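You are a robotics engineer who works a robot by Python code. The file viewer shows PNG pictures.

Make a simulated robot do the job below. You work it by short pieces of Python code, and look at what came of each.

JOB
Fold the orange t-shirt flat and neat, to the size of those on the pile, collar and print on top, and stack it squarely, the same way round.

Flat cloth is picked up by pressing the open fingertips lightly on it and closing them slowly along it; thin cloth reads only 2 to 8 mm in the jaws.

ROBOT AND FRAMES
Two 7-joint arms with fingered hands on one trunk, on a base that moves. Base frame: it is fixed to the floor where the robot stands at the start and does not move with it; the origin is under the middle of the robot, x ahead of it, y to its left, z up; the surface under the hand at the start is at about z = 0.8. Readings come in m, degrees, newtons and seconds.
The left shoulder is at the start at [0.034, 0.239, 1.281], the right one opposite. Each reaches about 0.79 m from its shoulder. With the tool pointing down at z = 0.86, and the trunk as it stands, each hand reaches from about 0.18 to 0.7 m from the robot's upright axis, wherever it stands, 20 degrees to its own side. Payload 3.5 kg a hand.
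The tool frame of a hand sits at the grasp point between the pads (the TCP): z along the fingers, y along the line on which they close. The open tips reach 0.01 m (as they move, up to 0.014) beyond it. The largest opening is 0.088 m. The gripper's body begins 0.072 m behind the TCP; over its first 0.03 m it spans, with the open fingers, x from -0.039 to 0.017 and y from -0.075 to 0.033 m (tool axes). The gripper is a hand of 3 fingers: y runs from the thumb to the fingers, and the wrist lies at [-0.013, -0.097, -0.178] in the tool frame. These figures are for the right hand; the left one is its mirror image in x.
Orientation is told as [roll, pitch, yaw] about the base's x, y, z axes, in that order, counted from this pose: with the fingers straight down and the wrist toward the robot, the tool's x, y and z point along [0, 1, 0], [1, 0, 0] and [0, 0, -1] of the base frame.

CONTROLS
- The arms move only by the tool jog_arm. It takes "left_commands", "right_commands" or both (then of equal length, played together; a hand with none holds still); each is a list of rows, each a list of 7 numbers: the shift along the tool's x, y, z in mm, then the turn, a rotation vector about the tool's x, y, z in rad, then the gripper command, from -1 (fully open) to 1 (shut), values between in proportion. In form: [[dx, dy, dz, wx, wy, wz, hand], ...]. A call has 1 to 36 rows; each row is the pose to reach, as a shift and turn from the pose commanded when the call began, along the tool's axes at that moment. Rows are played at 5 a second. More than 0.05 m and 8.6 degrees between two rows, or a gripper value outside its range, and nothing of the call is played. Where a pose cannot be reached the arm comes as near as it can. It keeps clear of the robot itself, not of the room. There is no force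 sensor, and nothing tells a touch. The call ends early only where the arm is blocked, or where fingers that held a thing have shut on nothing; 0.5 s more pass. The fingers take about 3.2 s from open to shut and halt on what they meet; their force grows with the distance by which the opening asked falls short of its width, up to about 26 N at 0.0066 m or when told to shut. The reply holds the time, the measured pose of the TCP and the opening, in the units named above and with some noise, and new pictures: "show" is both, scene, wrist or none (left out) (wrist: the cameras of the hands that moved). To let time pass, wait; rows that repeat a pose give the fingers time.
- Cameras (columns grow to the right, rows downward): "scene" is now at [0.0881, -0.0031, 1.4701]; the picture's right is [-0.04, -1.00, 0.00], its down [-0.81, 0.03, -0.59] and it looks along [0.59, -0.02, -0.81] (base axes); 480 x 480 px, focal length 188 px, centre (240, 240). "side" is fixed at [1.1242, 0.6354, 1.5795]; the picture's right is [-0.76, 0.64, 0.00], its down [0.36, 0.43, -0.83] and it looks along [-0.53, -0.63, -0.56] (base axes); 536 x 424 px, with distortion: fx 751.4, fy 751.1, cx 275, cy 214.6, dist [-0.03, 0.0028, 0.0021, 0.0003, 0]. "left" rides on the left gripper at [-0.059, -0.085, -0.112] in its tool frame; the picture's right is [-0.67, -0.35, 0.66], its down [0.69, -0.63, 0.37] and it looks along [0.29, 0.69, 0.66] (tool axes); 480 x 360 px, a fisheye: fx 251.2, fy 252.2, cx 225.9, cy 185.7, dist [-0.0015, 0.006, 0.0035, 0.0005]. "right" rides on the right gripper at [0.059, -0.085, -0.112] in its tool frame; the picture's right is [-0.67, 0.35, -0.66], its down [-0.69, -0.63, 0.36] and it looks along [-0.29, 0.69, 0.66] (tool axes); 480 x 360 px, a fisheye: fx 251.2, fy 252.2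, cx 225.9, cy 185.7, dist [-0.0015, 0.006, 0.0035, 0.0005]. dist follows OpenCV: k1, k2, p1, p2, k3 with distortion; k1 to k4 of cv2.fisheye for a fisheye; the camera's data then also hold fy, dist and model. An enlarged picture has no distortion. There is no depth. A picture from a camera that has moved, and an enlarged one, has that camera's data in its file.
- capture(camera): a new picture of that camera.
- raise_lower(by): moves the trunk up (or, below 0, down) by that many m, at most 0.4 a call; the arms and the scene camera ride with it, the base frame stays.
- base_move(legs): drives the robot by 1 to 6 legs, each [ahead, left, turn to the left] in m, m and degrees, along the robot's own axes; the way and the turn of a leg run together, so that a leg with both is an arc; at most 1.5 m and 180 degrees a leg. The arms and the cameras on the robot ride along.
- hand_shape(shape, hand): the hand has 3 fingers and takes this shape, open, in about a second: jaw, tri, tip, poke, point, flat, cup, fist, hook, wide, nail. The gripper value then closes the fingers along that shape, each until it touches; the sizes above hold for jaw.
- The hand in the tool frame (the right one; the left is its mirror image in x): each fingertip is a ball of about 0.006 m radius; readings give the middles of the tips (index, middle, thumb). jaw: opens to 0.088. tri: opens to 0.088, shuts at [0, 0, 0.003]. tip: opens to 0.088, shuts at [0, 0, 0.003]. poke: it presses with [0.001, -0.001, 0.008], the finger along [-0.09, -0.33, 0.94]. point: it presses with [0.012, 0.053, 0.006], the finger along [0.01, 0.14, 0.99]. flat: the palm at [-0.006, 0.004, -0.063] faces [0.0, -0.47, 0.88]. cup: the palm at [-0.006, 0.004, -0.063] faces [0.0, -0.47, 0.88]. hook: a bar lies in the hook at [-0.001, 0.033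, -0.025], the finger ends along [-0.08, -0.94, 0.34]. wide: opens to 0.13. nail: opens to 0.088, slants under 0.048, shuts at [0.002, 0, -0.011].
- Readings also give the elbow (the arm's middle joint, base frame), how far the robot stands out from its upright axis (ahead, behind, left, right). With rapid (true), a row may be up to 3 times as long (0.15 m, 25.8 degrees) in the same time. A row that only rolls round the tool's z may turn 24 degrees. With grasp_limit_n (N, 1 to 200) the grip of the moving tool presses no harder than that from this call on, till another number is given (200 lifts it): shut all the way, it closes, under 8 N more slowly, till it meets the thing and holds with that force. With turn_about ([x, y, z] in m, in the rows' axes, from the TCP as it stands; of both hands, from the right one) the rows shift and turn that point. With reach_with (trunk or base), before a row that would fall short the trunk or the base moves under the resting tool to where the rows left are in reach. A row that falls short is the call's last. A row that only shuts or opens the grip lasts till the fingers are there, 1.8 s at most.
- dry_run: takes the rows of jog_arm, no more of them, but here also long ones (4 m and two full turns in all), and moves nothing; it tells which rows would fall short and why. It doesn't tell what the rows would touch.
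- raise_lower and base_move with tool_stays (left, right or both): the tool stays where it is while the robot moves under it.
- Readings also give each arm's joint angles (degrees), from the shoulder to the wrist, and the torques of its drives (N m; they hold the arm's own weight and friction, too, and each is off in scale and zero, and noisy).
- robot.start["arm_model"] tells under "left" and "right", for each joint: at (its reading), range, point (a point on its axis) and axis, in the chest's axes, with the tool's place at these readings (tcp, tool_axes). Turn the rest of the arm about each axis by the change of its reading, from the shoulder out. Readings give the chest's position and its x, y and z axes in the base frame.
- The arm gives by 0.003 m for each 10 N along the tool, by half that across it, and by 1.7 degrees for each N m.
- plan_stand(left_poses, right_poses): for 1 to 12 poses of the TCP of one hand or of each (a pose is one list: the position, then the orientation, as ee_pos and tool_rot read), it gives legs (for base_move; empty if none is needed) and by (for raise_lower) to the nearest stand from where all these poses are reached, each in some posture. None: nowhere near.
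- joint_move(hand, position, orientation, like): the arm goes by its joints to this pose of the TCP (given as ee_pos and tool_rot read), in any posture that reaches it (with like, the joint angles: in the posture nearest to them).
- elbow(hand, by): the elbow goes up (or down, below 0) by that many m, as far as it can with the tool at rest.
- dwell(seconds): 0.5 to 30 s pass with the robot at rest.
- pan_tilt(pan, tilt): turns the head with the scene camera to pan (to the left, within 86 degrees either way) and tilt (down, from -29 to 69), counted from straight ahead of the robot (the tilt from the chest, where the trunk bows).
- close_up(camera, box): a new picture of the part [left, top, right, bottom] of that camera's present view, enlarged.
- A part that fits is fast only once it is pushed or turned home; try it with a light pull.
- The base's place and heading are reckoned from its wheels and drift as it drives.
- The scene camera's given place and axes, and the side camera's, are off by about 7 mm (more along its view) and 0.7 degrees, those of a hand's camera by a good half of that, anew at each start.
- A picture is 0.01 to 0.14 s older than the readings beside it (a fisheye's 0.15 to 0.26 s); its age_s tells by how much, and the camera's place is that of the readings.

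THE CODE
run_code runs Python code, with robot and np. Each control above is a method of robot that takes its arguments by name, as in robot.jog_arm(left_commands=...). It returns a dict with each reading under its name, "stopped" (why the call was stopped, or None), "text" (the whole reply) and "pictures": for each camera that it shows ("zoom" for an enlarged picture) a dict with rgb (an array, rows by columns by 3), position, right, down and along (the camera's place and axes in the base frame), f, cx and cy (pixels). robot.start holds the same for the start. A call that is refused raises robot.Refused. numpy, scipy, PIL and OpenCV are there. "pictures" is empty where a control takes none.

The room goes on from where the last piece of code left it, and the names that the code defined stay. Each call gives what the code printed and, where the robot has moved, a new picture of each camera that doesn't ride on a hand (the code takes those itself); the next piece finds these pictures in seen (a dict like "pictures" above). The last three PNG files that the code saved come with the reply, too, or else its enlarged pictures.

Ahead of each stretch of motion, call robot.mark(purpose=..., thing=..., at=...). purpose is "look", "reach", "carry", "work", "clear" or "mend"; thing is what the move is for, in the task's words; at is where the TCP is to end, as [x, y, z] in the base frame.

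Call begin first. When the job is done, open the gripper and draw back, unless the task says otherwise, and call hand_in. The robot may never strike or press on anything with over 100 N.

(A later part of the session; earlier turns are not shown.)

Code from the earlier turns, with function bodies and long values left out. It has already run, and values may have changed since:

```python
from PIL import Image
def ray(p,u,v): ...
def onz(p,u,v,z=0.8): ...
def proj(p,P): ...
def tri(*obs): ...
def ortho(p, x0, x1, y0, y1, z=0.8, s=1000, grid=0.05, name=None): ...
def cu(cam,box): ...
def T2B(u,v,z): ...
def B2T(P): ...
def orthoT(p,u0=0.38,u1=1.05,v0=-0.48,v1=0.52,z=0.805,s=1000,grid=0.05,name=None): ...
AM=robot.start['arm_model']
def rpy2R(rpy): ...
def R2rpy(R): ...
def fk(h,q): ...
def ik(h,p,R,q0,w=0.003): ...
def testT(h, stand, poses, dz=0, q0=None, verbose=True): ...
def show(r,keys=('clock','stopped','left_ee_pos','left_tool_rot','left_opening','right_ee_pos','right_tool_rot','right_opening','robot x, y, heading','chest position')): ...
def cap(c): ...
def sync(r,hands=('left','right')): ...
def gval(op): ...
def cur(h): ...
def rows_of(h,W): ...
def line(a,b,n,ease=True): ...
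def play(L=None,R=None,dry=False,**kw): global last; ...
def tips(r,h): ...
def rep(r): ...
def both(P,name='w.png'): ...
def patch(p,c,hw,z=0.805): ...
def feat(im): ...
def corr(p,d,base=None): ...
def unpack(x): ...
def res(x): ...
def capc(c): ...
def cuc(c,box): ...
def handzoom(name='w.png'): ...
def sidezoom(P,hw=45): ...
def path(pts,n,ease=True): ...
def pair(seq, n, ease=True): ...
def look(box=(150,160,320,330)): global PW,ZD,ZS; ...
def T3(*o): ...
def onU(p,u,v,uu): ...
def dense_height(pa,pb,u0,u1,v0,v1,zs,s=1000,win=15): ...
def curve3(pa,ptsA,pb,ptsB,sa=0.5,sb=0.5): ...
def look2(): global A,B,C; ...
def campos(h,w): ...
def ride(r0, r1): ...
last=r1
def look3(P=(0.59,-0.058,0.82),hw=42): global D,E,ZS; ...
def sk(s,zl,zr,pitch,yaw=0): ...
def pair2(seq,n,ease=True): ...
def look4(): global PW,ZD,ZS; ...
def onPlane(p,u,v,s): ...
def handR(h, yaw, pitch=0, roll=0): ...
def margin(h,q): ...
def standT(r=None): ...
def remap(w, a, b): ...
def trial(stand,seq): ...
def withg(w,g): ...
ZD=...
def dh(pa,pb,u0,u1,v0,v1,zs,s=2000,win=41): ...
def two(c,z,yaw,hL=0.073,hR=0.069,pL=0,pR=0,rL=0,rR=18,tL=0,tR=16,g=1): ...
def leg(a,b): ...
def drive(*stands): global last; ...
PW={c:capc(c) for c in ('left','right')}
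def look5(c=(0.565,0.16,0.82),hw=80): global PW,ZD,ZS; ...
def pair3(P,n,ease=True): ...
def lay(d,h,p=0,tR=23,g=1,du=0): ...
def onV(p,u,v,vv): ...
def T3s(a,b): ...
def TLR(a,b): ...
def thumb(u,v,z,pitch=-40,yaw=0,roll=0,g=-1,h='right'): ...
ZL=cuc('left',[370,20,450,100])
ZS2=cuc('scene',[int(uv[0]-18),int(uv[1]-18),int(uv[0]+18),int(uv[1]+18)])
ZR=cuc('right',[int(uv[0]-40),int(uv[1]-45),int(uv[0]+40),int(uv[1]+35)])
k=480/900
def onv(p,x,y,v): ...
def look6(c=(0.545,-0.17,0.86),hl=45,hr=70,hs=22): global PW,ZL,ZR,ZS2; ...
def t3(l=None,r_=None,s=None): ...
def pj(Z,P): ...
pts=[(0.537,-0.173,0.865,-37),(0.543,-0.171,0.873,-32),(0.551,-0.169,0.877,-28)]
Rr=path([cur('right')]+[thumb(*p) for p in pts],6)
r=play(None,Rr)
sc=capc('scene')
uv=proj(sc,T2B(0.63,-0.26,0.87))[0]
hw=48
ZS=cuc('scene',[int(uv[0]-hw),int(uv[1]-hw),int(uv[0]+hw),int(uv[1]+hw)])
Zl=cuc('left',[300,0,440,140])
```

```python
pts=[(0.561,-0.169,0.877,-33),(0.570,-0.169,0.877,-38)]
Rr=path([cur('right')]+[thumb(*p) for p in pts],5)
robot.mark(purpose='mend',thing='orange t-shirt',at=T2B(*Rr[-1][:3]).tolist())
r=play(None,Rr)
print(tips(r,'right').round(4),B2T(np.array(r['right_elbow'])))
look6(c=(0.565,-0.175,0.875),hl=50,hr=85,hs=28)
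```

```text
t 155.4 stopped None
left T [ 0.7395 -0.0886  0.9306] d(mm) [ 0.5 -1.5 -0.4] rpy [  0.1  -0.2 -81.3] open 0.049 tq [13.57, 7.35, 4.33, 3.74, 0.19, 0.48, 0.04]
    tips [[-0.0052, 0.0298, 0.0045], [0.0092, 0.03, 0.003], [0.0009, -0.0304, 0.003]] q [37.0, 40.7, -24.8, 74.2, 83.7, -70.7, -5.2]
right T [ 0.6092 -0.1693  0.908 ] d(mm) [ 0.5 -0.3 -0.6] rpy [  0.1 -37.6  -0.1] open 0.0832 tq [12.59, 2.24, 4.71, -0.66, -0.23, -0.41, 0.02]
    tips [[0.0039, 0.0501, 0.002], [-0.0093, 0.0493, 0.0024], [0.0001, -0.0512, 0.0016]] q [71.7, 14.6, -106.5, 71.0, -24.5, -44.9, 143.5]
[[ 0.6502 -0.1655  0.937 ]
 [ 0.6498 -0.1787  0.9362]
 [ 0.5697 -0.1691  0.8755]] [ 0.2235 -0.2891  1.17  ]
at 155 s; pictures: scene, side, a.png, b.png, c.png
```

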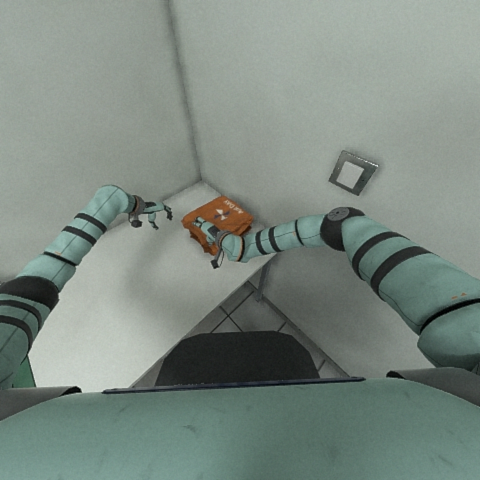

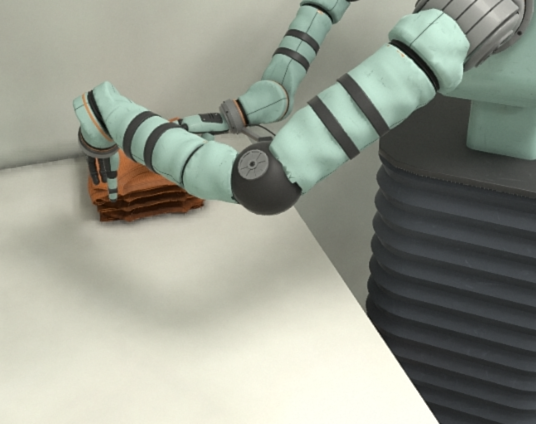

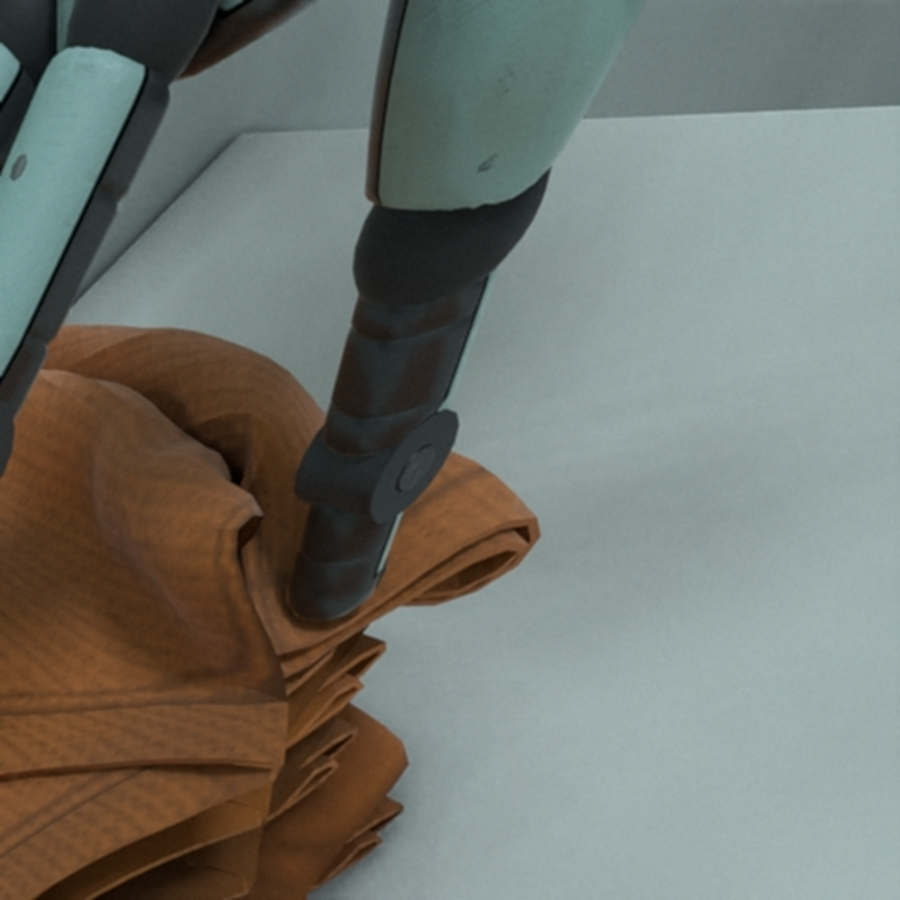

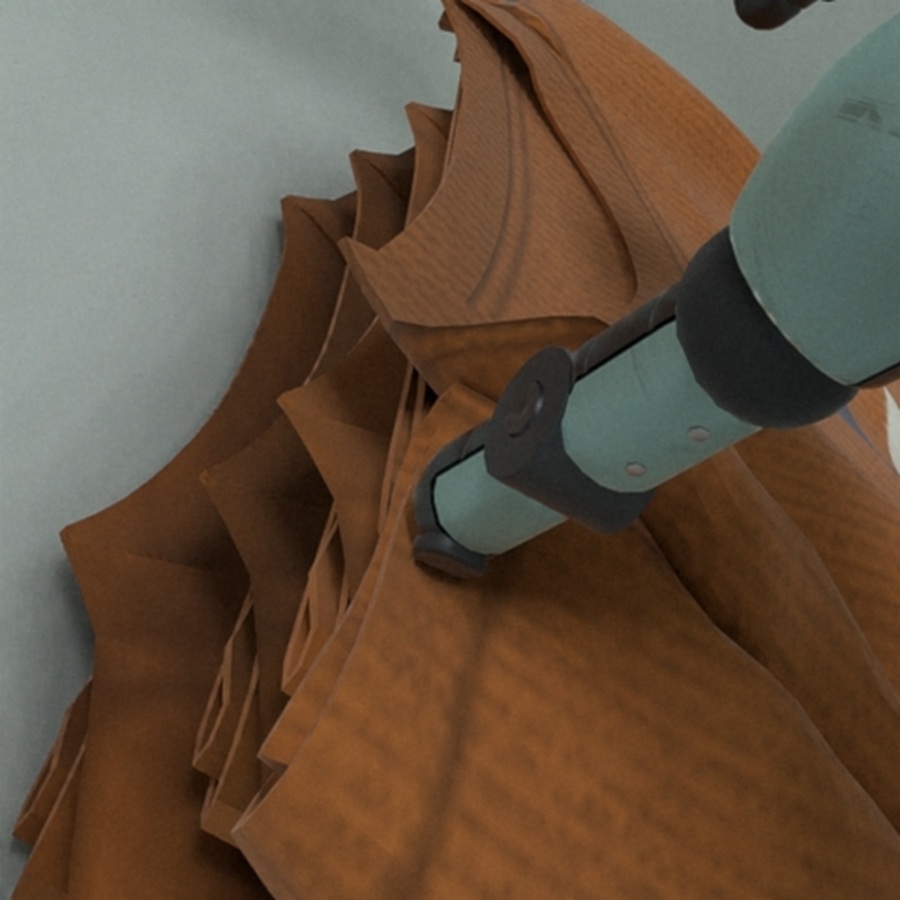

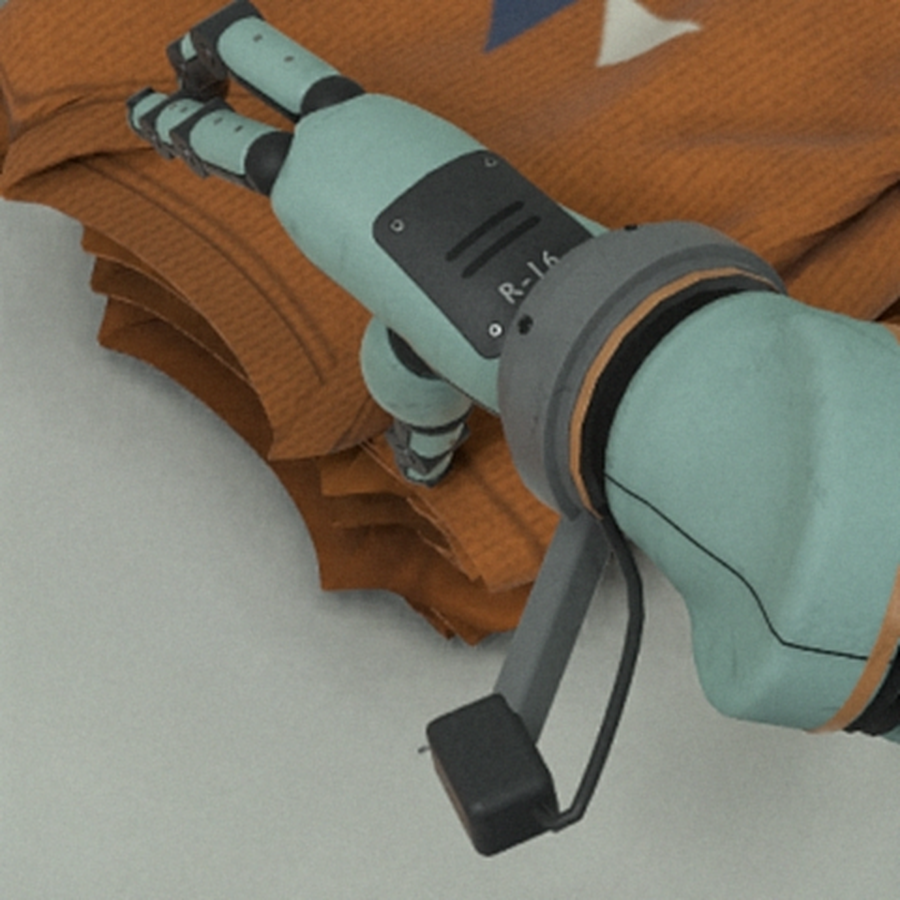

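```python
print('apex',t3((538,535),(233,832),(492,590)),t3((538,535),(233,832)))
print('shtop',t3((260,512),(600,318)))
print('collar tip',t3((272,772),(342,241),(270,457)))
print('pile top shirt corner',t3((386,645),(288,692)))
print('pile bottom corner',t3((403,808),(14,838),(472,643)))
both(PW)
```

```text
apex (array([ 0.5393, -0.1623,  0.8593]), array([0.0006, 0.0019, 0.0016])) (array([ 0.5386, -0.162 ,  0.8587]), array([0.0011, 0.0011]))
shtop (array([ 0.5769, -0.1686,  0.9   ]), array([0.0014, 0.0014]))
collar tip (array([ 0.597 , -0.1439,  0.875 ]), array([0.0002, 0.0006, 0.0006]))
pile top shirt corner (array([ 0.5587, -0.1681,  0.8521]), array([0.0015, 0.0015]))
pile bottom corner (array([ 0.5611, -0.1631,  0.8108]), array([0.0003, 0.0032, 0.0031]))
at 155 s; pictures: w.png
```

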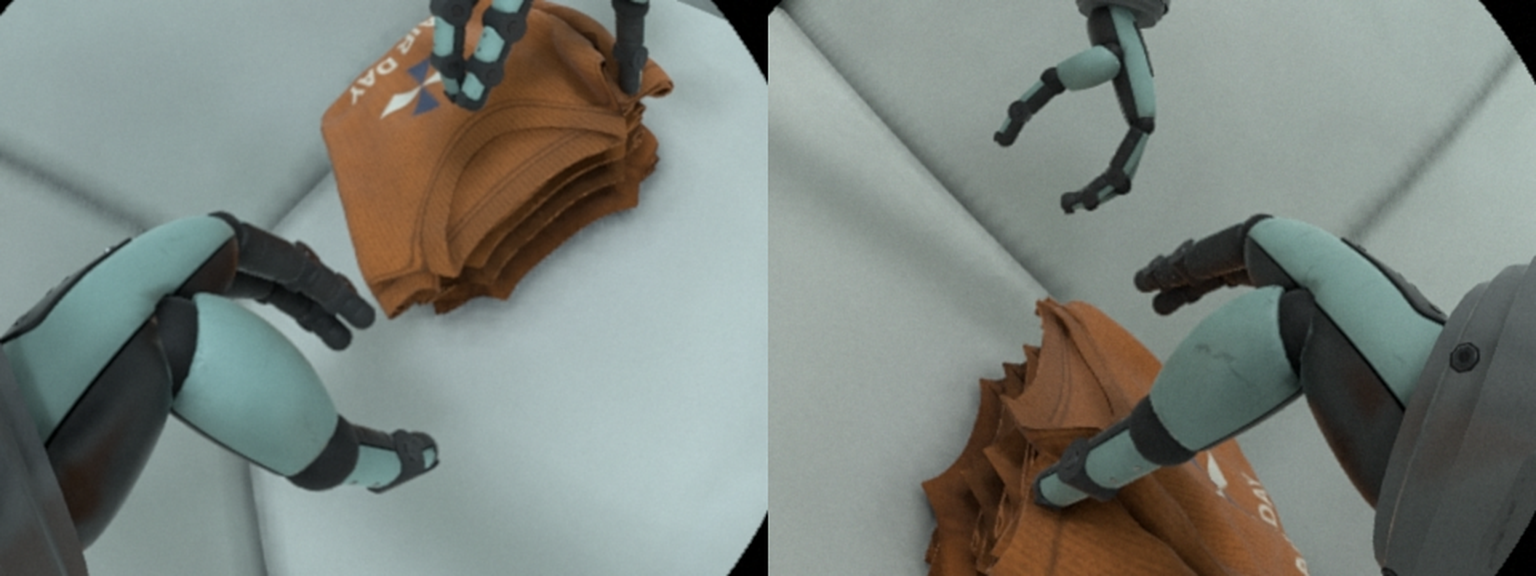

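```python
pts=[(0.568,-0.168,0.884,-38),(0.545,-0.167,0.902,-38),(0.505,-0.175,0.905,-38)]
Rr=path([cur('right')]+[thumb(*p) for p in pts],7)
robot.mark(purpose='clear',thing='orange t-shirt',at=T2B(*Rr[-1][:3]).tolist())
r=play(None,Rr)
print(tips(r,'right').round(4),B2T(np.array(r['right_elbow'])))
look6(c=(0.57,-0.21,0.875),hl=55,hr=100,hs=40)
```

```text
t 157.2 stopped None
left T [ 0.7393 -0.0887  0.9305] d(mm) [ 0.3 -1.7 -0.5] rpy [  0.1  -0.2 -81.3] open 0.049 tq [13.87, 7.4, 4.13, 4.13, 0.25, 0.32, 0.02]
    tips [[-0.0052, 0.0298, 0.0045], [0.0092, 0.03, 0.003], [0.0009, -0.0304, 0.003]] q [37.0, 40.8, -24.8, 74.2, 83.7, -70.7, -5.2]
right T [ 0.544  -0.1754  0.9359] d(mm) [ 0.2 -0.4 -0.7] rpy [  0.2 -37.7  -0.1] open 0.0832 tq [12.57, 2.96, 5.05, 0.55, -0.26, -0.23, -0.02]
    tips [[0.0039, 0.0501, 0.002], [-0.0093, 0.0493, 0.0024], [-0.0004, -0.0504, 0.0013]] q [72.9, 27.2, -107.2, 93.5, -18.6, -55.5, 139.3]
[[ 0.5849 -0.1716  0.965 ]
 [ 0.5845 -0.1848  0.9641]
 [ 0.5049 -0.1757  0.904 ]] [ 0.1854 -0.338   1.194 ]
at 157 s; pictures: scene, side, a.png, b.png, c.png
```

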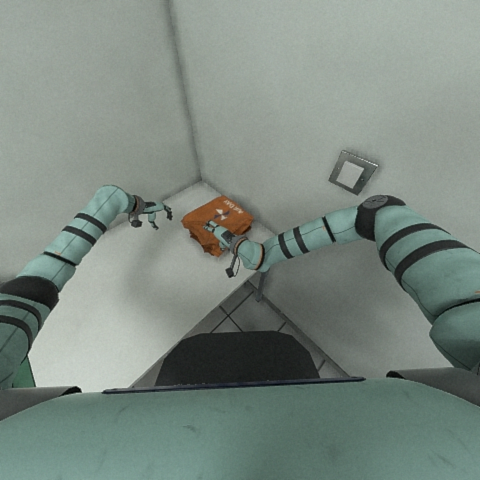

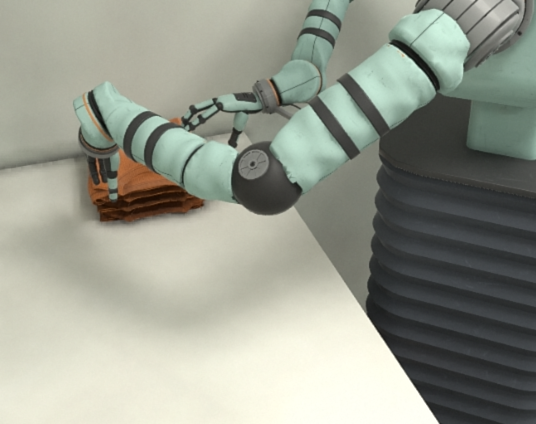

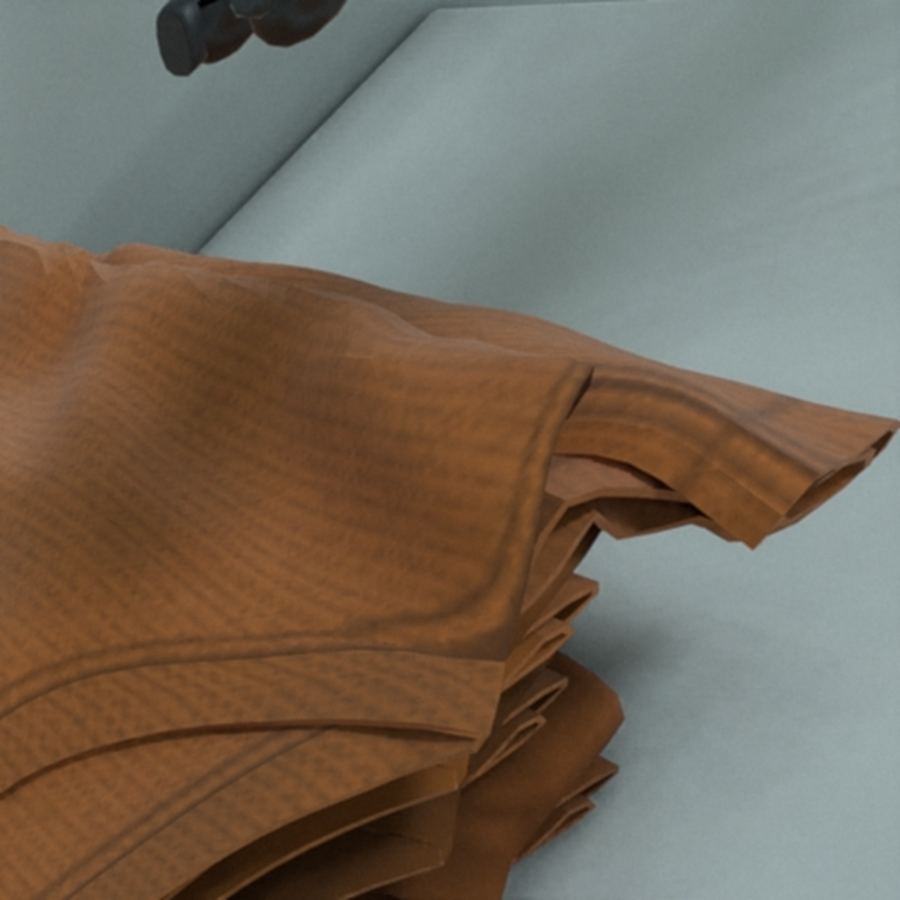

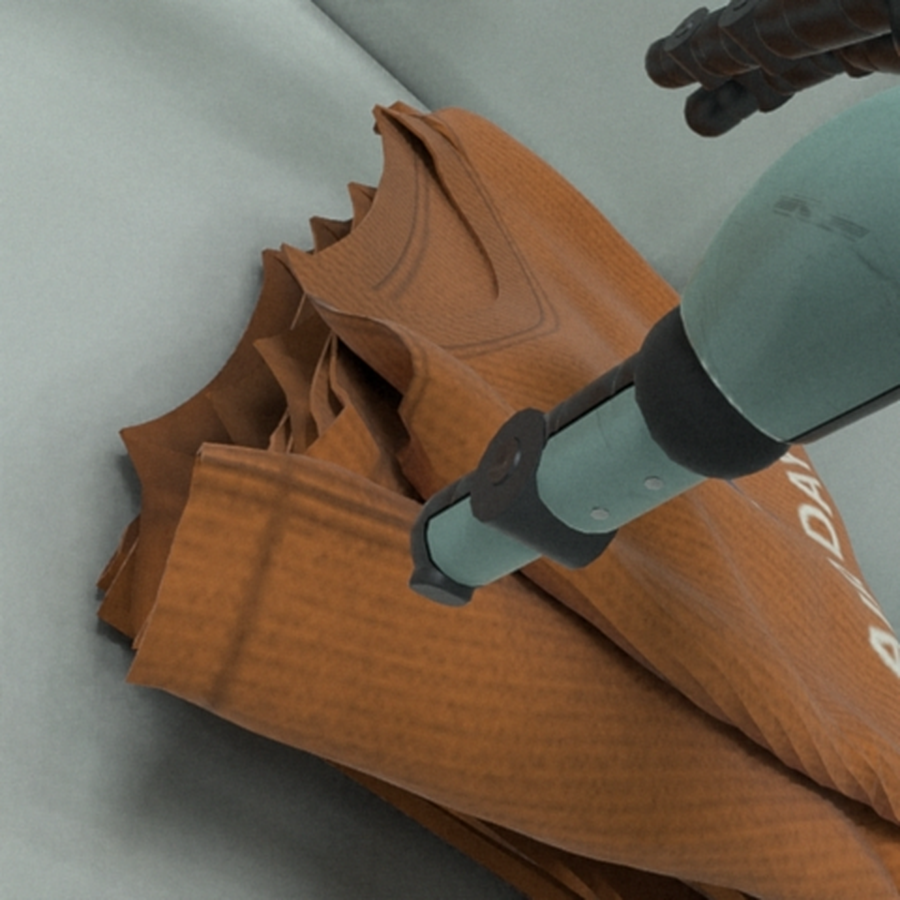

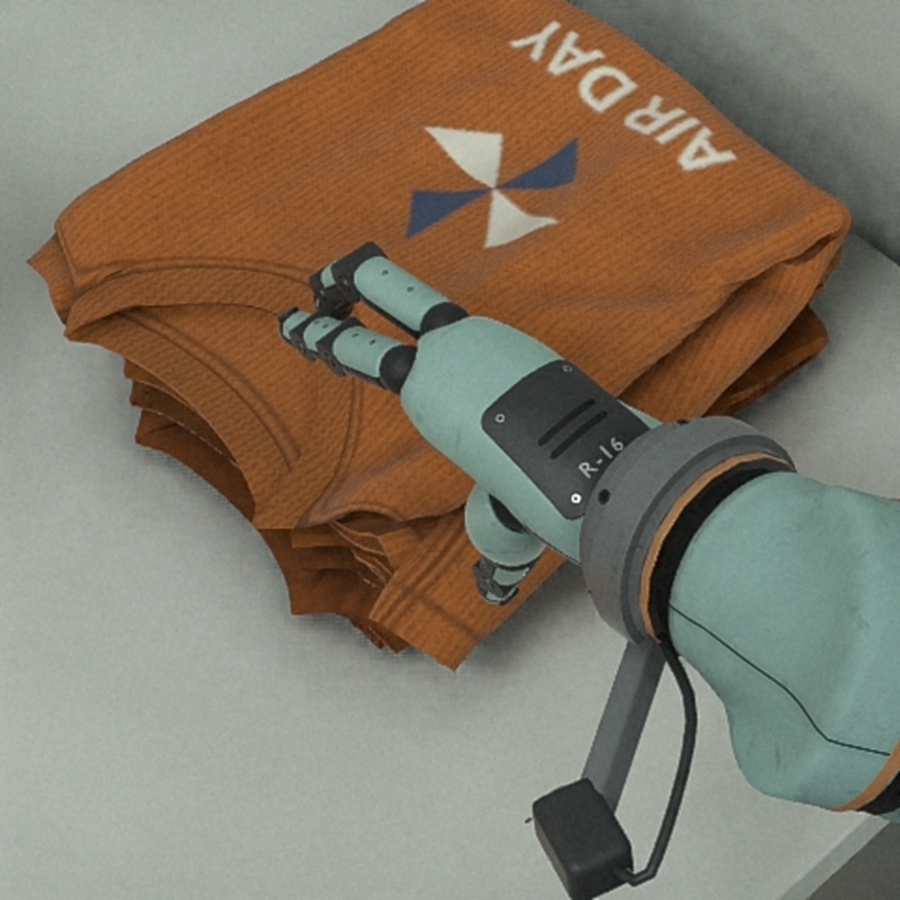

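```python
print('S',t3((752,548),(203,445),(368,622)))
print('apex',t3((899,424),(128,682),(456,669)))
print('shtop',t3((592,366),(412,340)))
print('bend',t3((600,493),(350,402),(378,538)))
print('collar tip',t3((472,752),(283,245),(254,526)))
sc=capc('scene'); uv=proj(sc,T2B(0.63,-0.26,0.87))[0]; hw=48
ZS=cuc('scene',[int(uv[0]-hw),int(uv[1]-hw),int(uv[0]+hw),int(uv[1]+hw)])
orthoT(ZS,0.48,0.80,-0.44,-0.10,z=0.872,s=2600,grid=0.02,name='o1.png')
Zl=cuc('left',[380,20,460,100]); Image.fromarray(Zl['rgb']).resize((900,900),Image.LANCZOS).save('o2.png')
both(PW)
```

```text
S (array([ 0.5493, -0.1526,  0.8562]), array([0.001 , 0.0012, 0.0012]))
apex (array([ 0.5184, -0.1647,  0.8437]), array([0.0009, 0.0032, 0.0031]))
shtop (array([ 0.5581, -0.1691,  0.8929]), array([0.0011, 0.0011]))
bend (array([ 0.5608, -0.169 ,  0.8737]), array([0.0019, 0.0017, 0.0029]))
collar tip (array([ 0.598 , -0.1433,  0.8703]), array([0.0006, 0.0015, 0.0014]))
at 157 s; pictures: o1.png, o2.png, w.png
```

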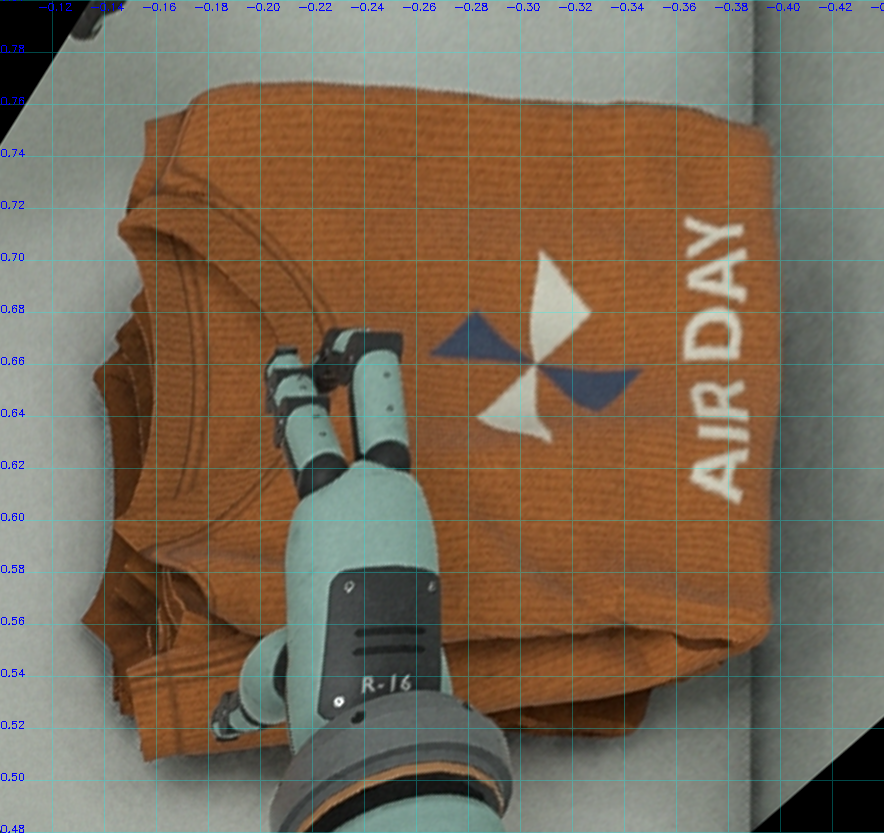

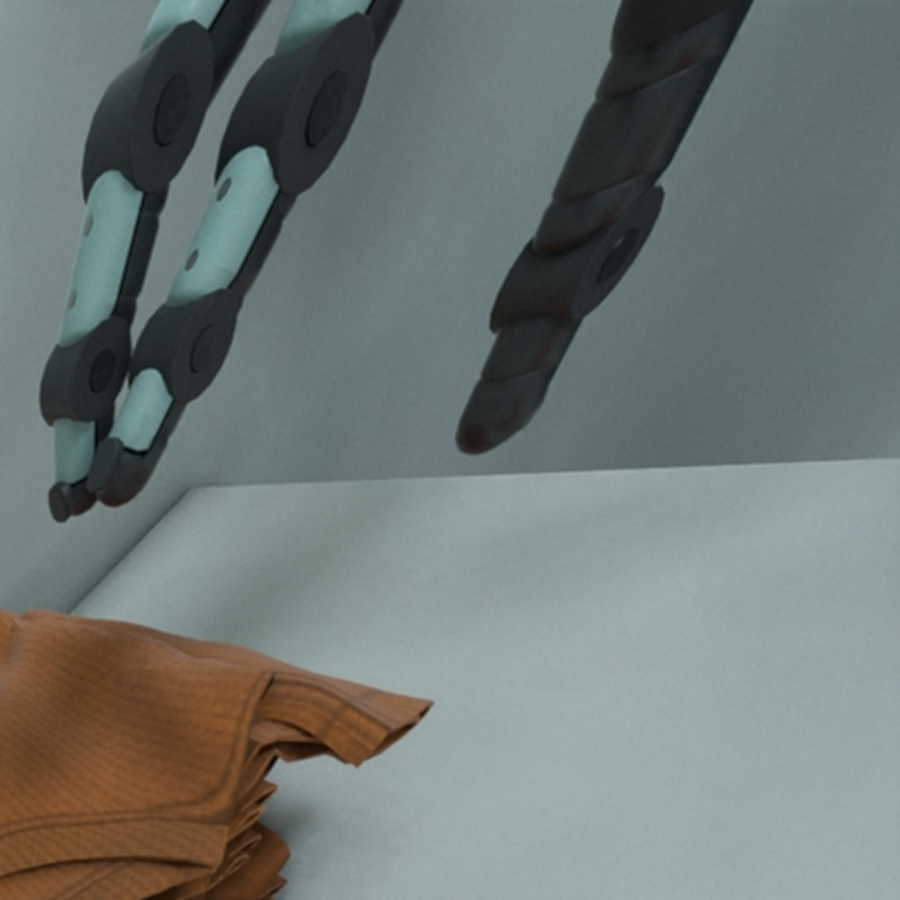

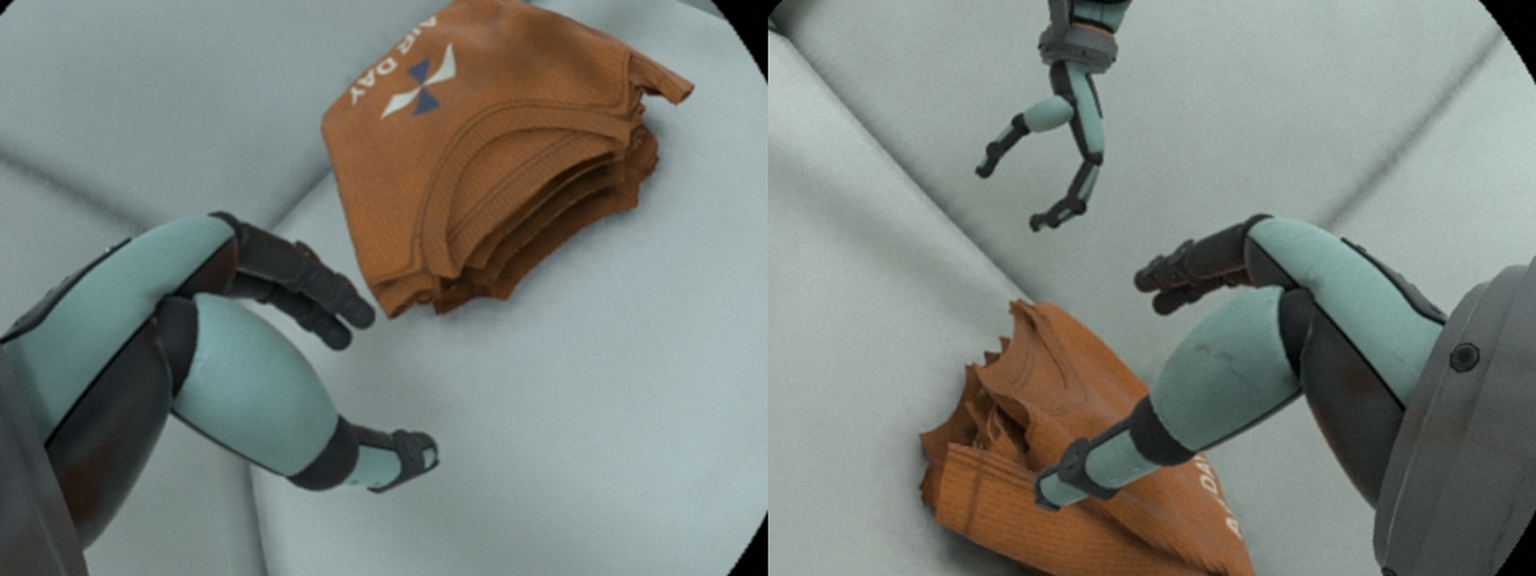

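```python
def onu(p,x,y,u):
    o,d=ray(p,x,y); o=B2T(o); d=B2T(d); return o+d*(u-o[0])/d[0]
kr=ZR['rgb'].shape[0]/900
print(B2T(ZR['position']))
for a in [(405,470),(425,503),(520,572),(600,632),(700,708),(800,772),(890,825)]:
    print('slit',a,[onu(ZR,a[0]*kr,a[1]*kr,u).round(3) for u in (0.552,0.558)])
for a in [(412,340),(470,375),(520,420),(640,535),(740,630),(830,720)]:
    print('crest',a,[onu(ZR,a[0]*kr,a[1]*kr,u).round(3) for u in (0.558,0.565)])
for a in [(215,707),(330,760),(480,825),(620,872)]:
    print('apex',a,[onu(ZR,a[0]*kr,a[1]*kr,u).round(3) for u in (0.518,0.525)])
for a in [(290,455),(350,470),(410,497)]:
    print('seam',a,[onu(ZR,a[0]*kr,a[1]*kr,u).round(3) for u in (0.548,0.555)])
ZRc=cuc('right',[230,220,400,360]); Image.fromarray(ZRc['rgb']).resize((1000,int(1000*ZRc['rgb'].shape[0]/ZRc['rgb'].shape[1])),Image.LANCZOS).save('a.png')
ZLc=cuc('left',[385,25,445,85]); Image.fromarray(ZLc['rgb']).resize((900,900),Image.LANCZOS).save('b.png')
```

```text
[ 0.4056 -0.117   0.9736]
slit (405, 470) [array([ 0.552, -0.185,  0.873]), array([ 0.558, -0.188,  0.869])]
slit (425, 503) [array([ 0.552, -0.194,  0.87 ]), array([ 0.558, -0.197,  0.866])]
slit (520, 572) [array([ 0.552, -0.221,  0.87 ]), array([ 0.558, -0.225,  0.866])]
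slit (600, 632) [array([ 0.552, -0.245,  0.87 ]), array([ 0.558, -0.251,  0.866])]
slit (700, 708) [array([ 0.552, -0.28 ,  0.87 ]), array([ 0.558, -0.286,  0.865])]
slit (800, 772) [array([ 0.552, -0.315,  0.872]), array([ 0.558, -0.323,  0.868])]
slit (890, 825) [array([ 0.552, -0.348,  0.875]), array([ 0.558, -0.357,  0.871])]
crest (412, 340) [array([ 0.558, -0.168,  0.892]), array([ 0.565, -0.171,  0.888])]
crest (470, 375) [array([ 0.558, -0.182,  0.894]), array([ 0.565, -0.185,  0.89 ])]
crest (520, 420) [array([ 0.558, -0.197,  0.893]), array([ 0.565, -0.201,  0.89 ])]
crest (640, 535) [array([ 0.558, -0.238,  0.89 ]), array([ 0.565, -0.243,  0.886])]
crest (740, 630) [array([ 0.558, -0.276,  0.887]), array([ 0.565, -0.283,  0.883])]
crest (830, 720) [array([ 0.558, -0.315,  0.884]), array([ 0.565, -0.324,  0.88 ])]
apex (215, 707) [array([ 0.518, -0.178,  0.843]), array([ 0.525, -0.182,  0.835])]
apex (330, 760) [array([ 0.518, -0.2  ,  0.846]), array([ 0.525, -0.205,  0.838])]
apex (480, 825) [array([ 0.518, -0.231,  0.85 ]), array([ 0.525, -0.238,  0.843])]
apex (620, 872) [array([ 0.518, -0.26 ,  0.857]), array([ 0.525, -0.269,  0.85 ])]
seam (290, 455) [array([ 0.548, -0.165,  0.864]), array([ 0.555, -0.168,  0.859])]
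seam (350, 470) [array([ 0.548, -0.176,  0.869]), array([ 0.555, -0.179,  0.864])]
seam (410, 497) [array([ 0.548, -0.189,  0.872]), array([ 0.555, -0.192,  0.867])]
at 157 s; pictures: a.png, b.png
```

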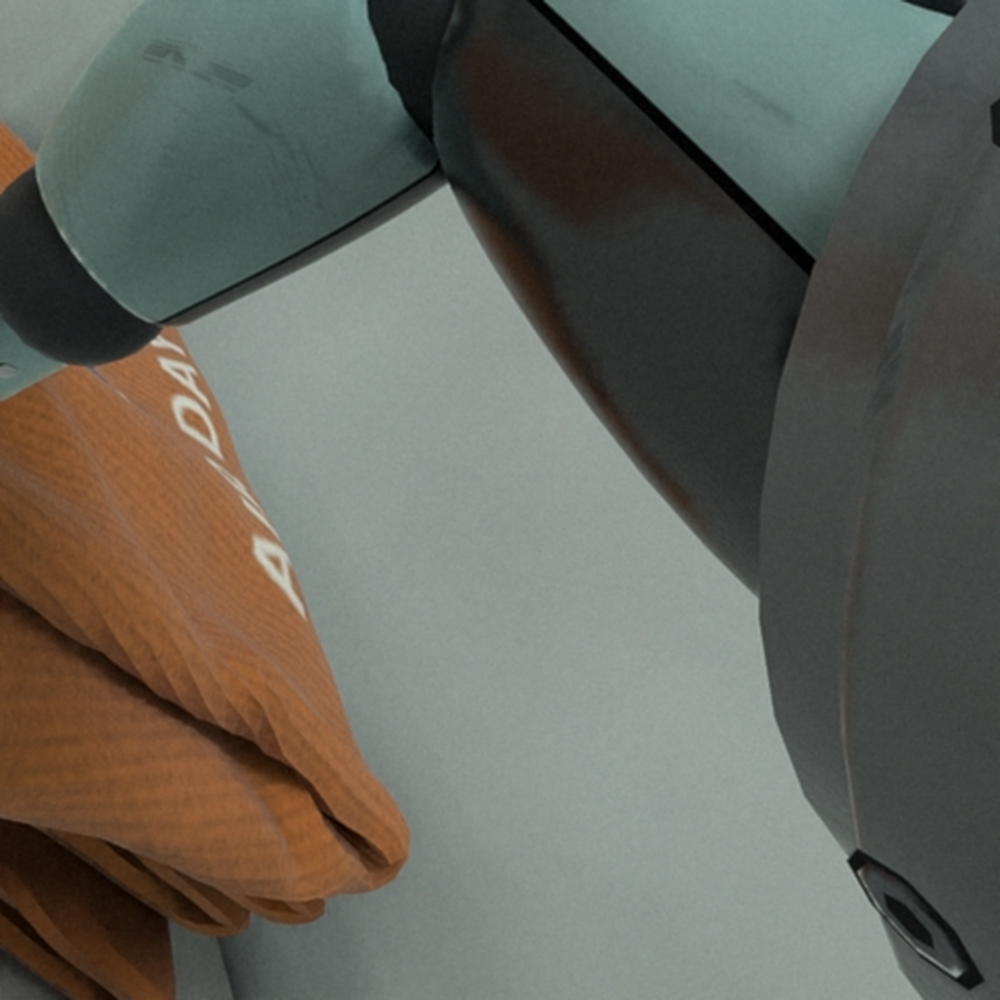

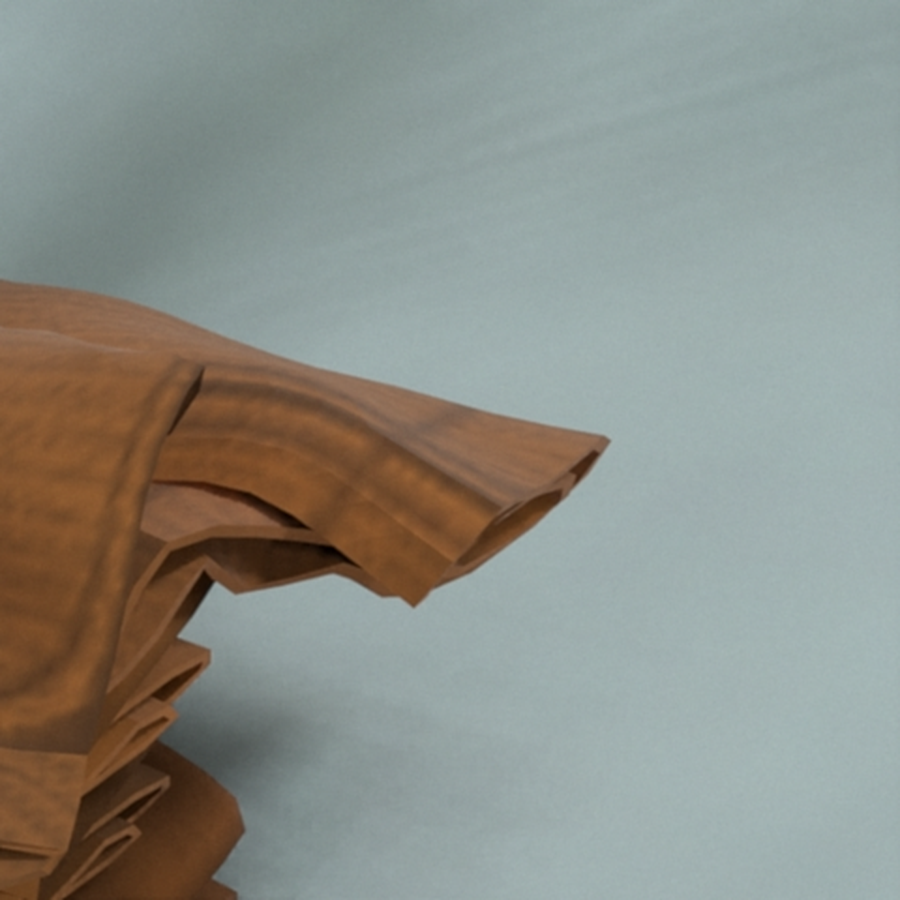

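```python
def HP(h,u,v,z,yaw,pitch,roll=0,op=None,g=None): return [u,v,z]+handR(h,yaw,pitch,roll)+[gval(op) if g is None else g]
Rpre=HP('right',0.555,-0.21,0.908,-10,-17,op=0.036)
Rg0=HP('right',0.558,-0.21,0.885,-10,-15,op=0.034)
Rg1=HP('right',0.569,-0.212,0.885,-10,-15,g=1)
Rup=HP('right',0.598,-0.23,0.962,-15,-5,g=1)
Lpre=HP('left',0.541,-0.118,0.865,-80,-50,op=0.028)
Lg=HP('left',0.543,-0.160,0.872,-80,-50,op=0.028)
Lend=HP('left',0.615,-0.168,0.884,-95,-50,g=1)
testT('right',standT(),[w[:6] for w in (Rpre,Rg0,Rg1,Rup)],q0=np.array(last['right_joint angles']))
Lm=HP('left',0.64,-0.085,0.915,-81,-25,op=0.035)
testT('left',standT(),[w[:6] for w in (Lm,Lpre,Lg,Lend)],q0=np.array(last['left_joint angles']))
print(campos('right',Rg0).round(3),campos('right',Rup).round(3),campos('left',Lpre).round(3),campos('left',Lend).round(3))
L=path([cur('left'),Lm,Lpre],14); R=path([cur('right'),Rpre],14)
play(L+line(Lpre,Lg,3)+line(Lg,Lend,5),R+line(Rpre,Rg0,2)+[Rg1]+line(Rg1,Rup,5),dry=True)
print(AM['left']['range'])
```

```text
right [  0.555  -0.21    0.908   0.    -17.    -10.   ] q [  86.   20. -115.   85.   17.  -46.  129.] err 0.000 0.0 elbow [ 0.23 -0.31  1.25] wr [ 0.41 -0.2   1.05]
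right [  0.558  -0.21    0.885   0.    -15.    -10.   ] q [  84.   17. -117.   79.   18.  -42.  127.] err 0.000 0.0 elbow [ 0.24 -0.3   1.23] wr [ 0.42 -0.2   1.03]
right [  0.569  -0.212   0.885   0.    -15.    -10.   ] q [  84.   16. -117.   76.   18.  -40.  126.] err 0.000 0.0 elbow [ 0.25 -0.3   1.23] wr [ 0.43 -0.2   1.03]
right [  0.598  -0.23    0.962  -0.     -5.    -15.   ] q [  99.   14. -119.   71.   62.  -31.   97.] err 0.000 0.0 elbow [ 0.27 -0.27  1.31] wr [ 0.49 -0.21  1.13]
left [  0.64   -0.085   0.915   0.    -25.    -81.   ] q [ 10.  34. -15.  98.  74. -45. -19.] err 0.000 0.0 elbow [0.48 0.32 1.03] wr [0.63 0.08 1.04]
left [  0.541  -0.118   0.865  -0.    -50.    -80.   ] q [ -5.  11. -12.  89. 118. -32. -95.] err 0.000 0.0 elbow [0.35 0.3  0.98] wr [0.52 0.08 0.91]
left [  0.543  -0.16    0.872  -0.    -50.    -80.   ] q [  1.   9. -15.  86. 114. -28. -94.] err 0.000 0.0 elbow [0.36 0.27 0.98] wr [0.52 0.04 0.91]
left [  0.615  -0.168   0.884   0.    -50.    -95.   ] q [ 19.  17. -11.  64. 131. -54. -89.] err 0.000 0.0 elbow [0.46 0.23 1.01] wr [0.64 0.03 0.92]
[ 0.459 -0.133  0.971] [ 0.522 -0.149  1.066] [0.459 0.01  0.872] [ 0.568 -0.023  0.891]
every row is in reach
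left fingertips at the last pose, as now bent (base frame): [[0.5, -0.396, 0.904], [0.513, -0.401, 0.904], [0.522, -0.362, 0.858]]
right fingertips at the last pose, as now bent (base frame): [[0.52, -0.454, 0.964], [0.511, -0.465, 0.962], [0.436, -0.4, 0.956]]
[[-66.0, 170.0], [-23.0, 147.0], [-147.0, 147.0], [2.0, 144.0], [-164.0, 164.0], [-164.0, 164.0], [-172.0, 172.0]]
at 157 s; pictures: scene, side
```

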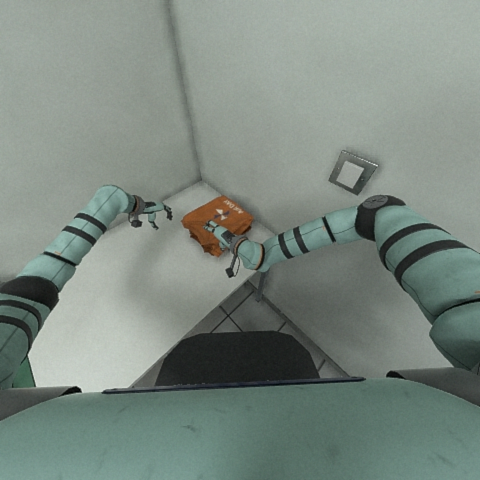

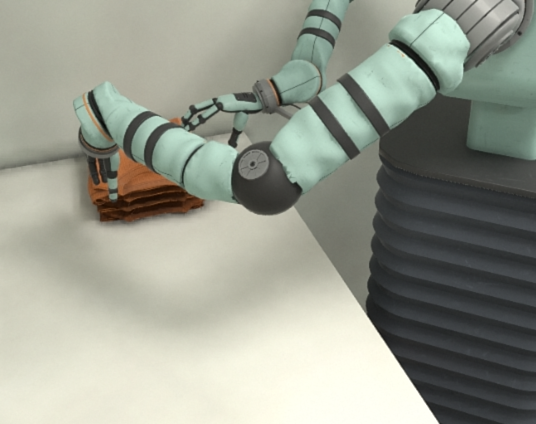

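```python
Lpre=HP('left',0.543,-0.118,0.866,-82,-47,op=0.028)
L=path([cur('left'),Lm,Lpre],14); R=path([cur('right'),HP('right',0.550,-0.195,0.928,-6,-26,op=0.055),Rpre],14)
robot.mark(purpose='mend',thing='orange t-shirt',at=T2B(*Rpre[:3]).tolist())
r=play(L,R)
print(tips(r,'right').round(4),tips(r,'left').round(4),B2T(np.array(r['right_elbow'])),B2T(np.array(r['left_elbow'])))
def look7(c=(0.555,-0.18,0.875),hl=70,hr=80,hd=28):
    global PW,ZL,ZR,ZS2,ZD
    PW={k_:capc(k_) for k_ in ('left','right')}
    def z(cam,p,h):
        uv=proj(p,T2B(*c))[0]; H,W_=p['rgb'].shape[:2]
        x=int(np.clip(uv[0],h,W_-h)); y=int(np.clip(uv[1],h,H-h))
        return cuc(cam,[x-h,y-h,x+h,y+h])
    ZL=z('left',PW['left'],hl); ZR=z('right',PW['right'],hr); ZS2=z('scene',capc('scene'),40); ZD=sidezoom(c,hd*1.6)
    for Z,n in ((ZL,'a.png'),(ZR,'b.png')): Image.fromarray(Z['rgb']).resize((900,900),Image.LANCZOS).save(n)
    a=Image.fromarray(ZS2['rgb']).resize((700,700),Image.LANCZOS); b=Image.fromarray(ZD['rgb']); b=b.resize((int(700*b.width/b.height),700),Image.LANCZOS)
    im=Image.new('RGB',(a.width+b.width,700)); im.paste(a,(0,0)); im.paste(b,(700,0)); im.save('c.png')
look7()
```

```text
t 160.9 stopped None
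left T [ 0.5437 -0.1182  0.8651] d(mm) [ 0.7 -0.2 -0.9] rpy [ -0.2 -46.9 -82. ] open 0.0291 tq [5.68, 2.11, 1.68, 5.1, 0.37, 0.12, 0.07]
    tips [[-0.0049, 0.0198, 0.0026], [0.0093, 0.0198, 0.0027], [-0.0003, -0.0213, 0.002]] q [-2.5, 15.2, -15.2, 90.7, 112.4, -29.9, -86.6]
right T [ 0.5559 -0.2107  0.9078] d(mm) [ 0.9 -0.7 -0.2] rpy [  0.1 -17.1  -9.9] open 0.0356 tq [13.32, 3.48, 4.51, -0.99, -0.24, -0.17, 0.01]
    tips [[0.0049, 0.0238, 0.0039], [-0.0081, 0.0235, 0.0039], [-0.0002, -0.0247, 0.0022]] q [84.5, 21.0, -113.8, 84.6, 17.4, -45.6, 126.4]
[[ 0.5803 -0.2099  0.9111]
 [ 0.5778 -0.2227  0.911 ]
 [ 0.5333 -0.2069  0.8984]] [[ 0.541  -0.1342  0.8778]
 [ 0.555  -0.1323  0.8777]
 [ 0.5415 -0.1053  0.8482]] [ 0.2296 -0.3135  1.243 ] [0.3661 0.3076 0.982 ]
at 161 s; pictures: scene, side, a.png, b.png, c.png
```

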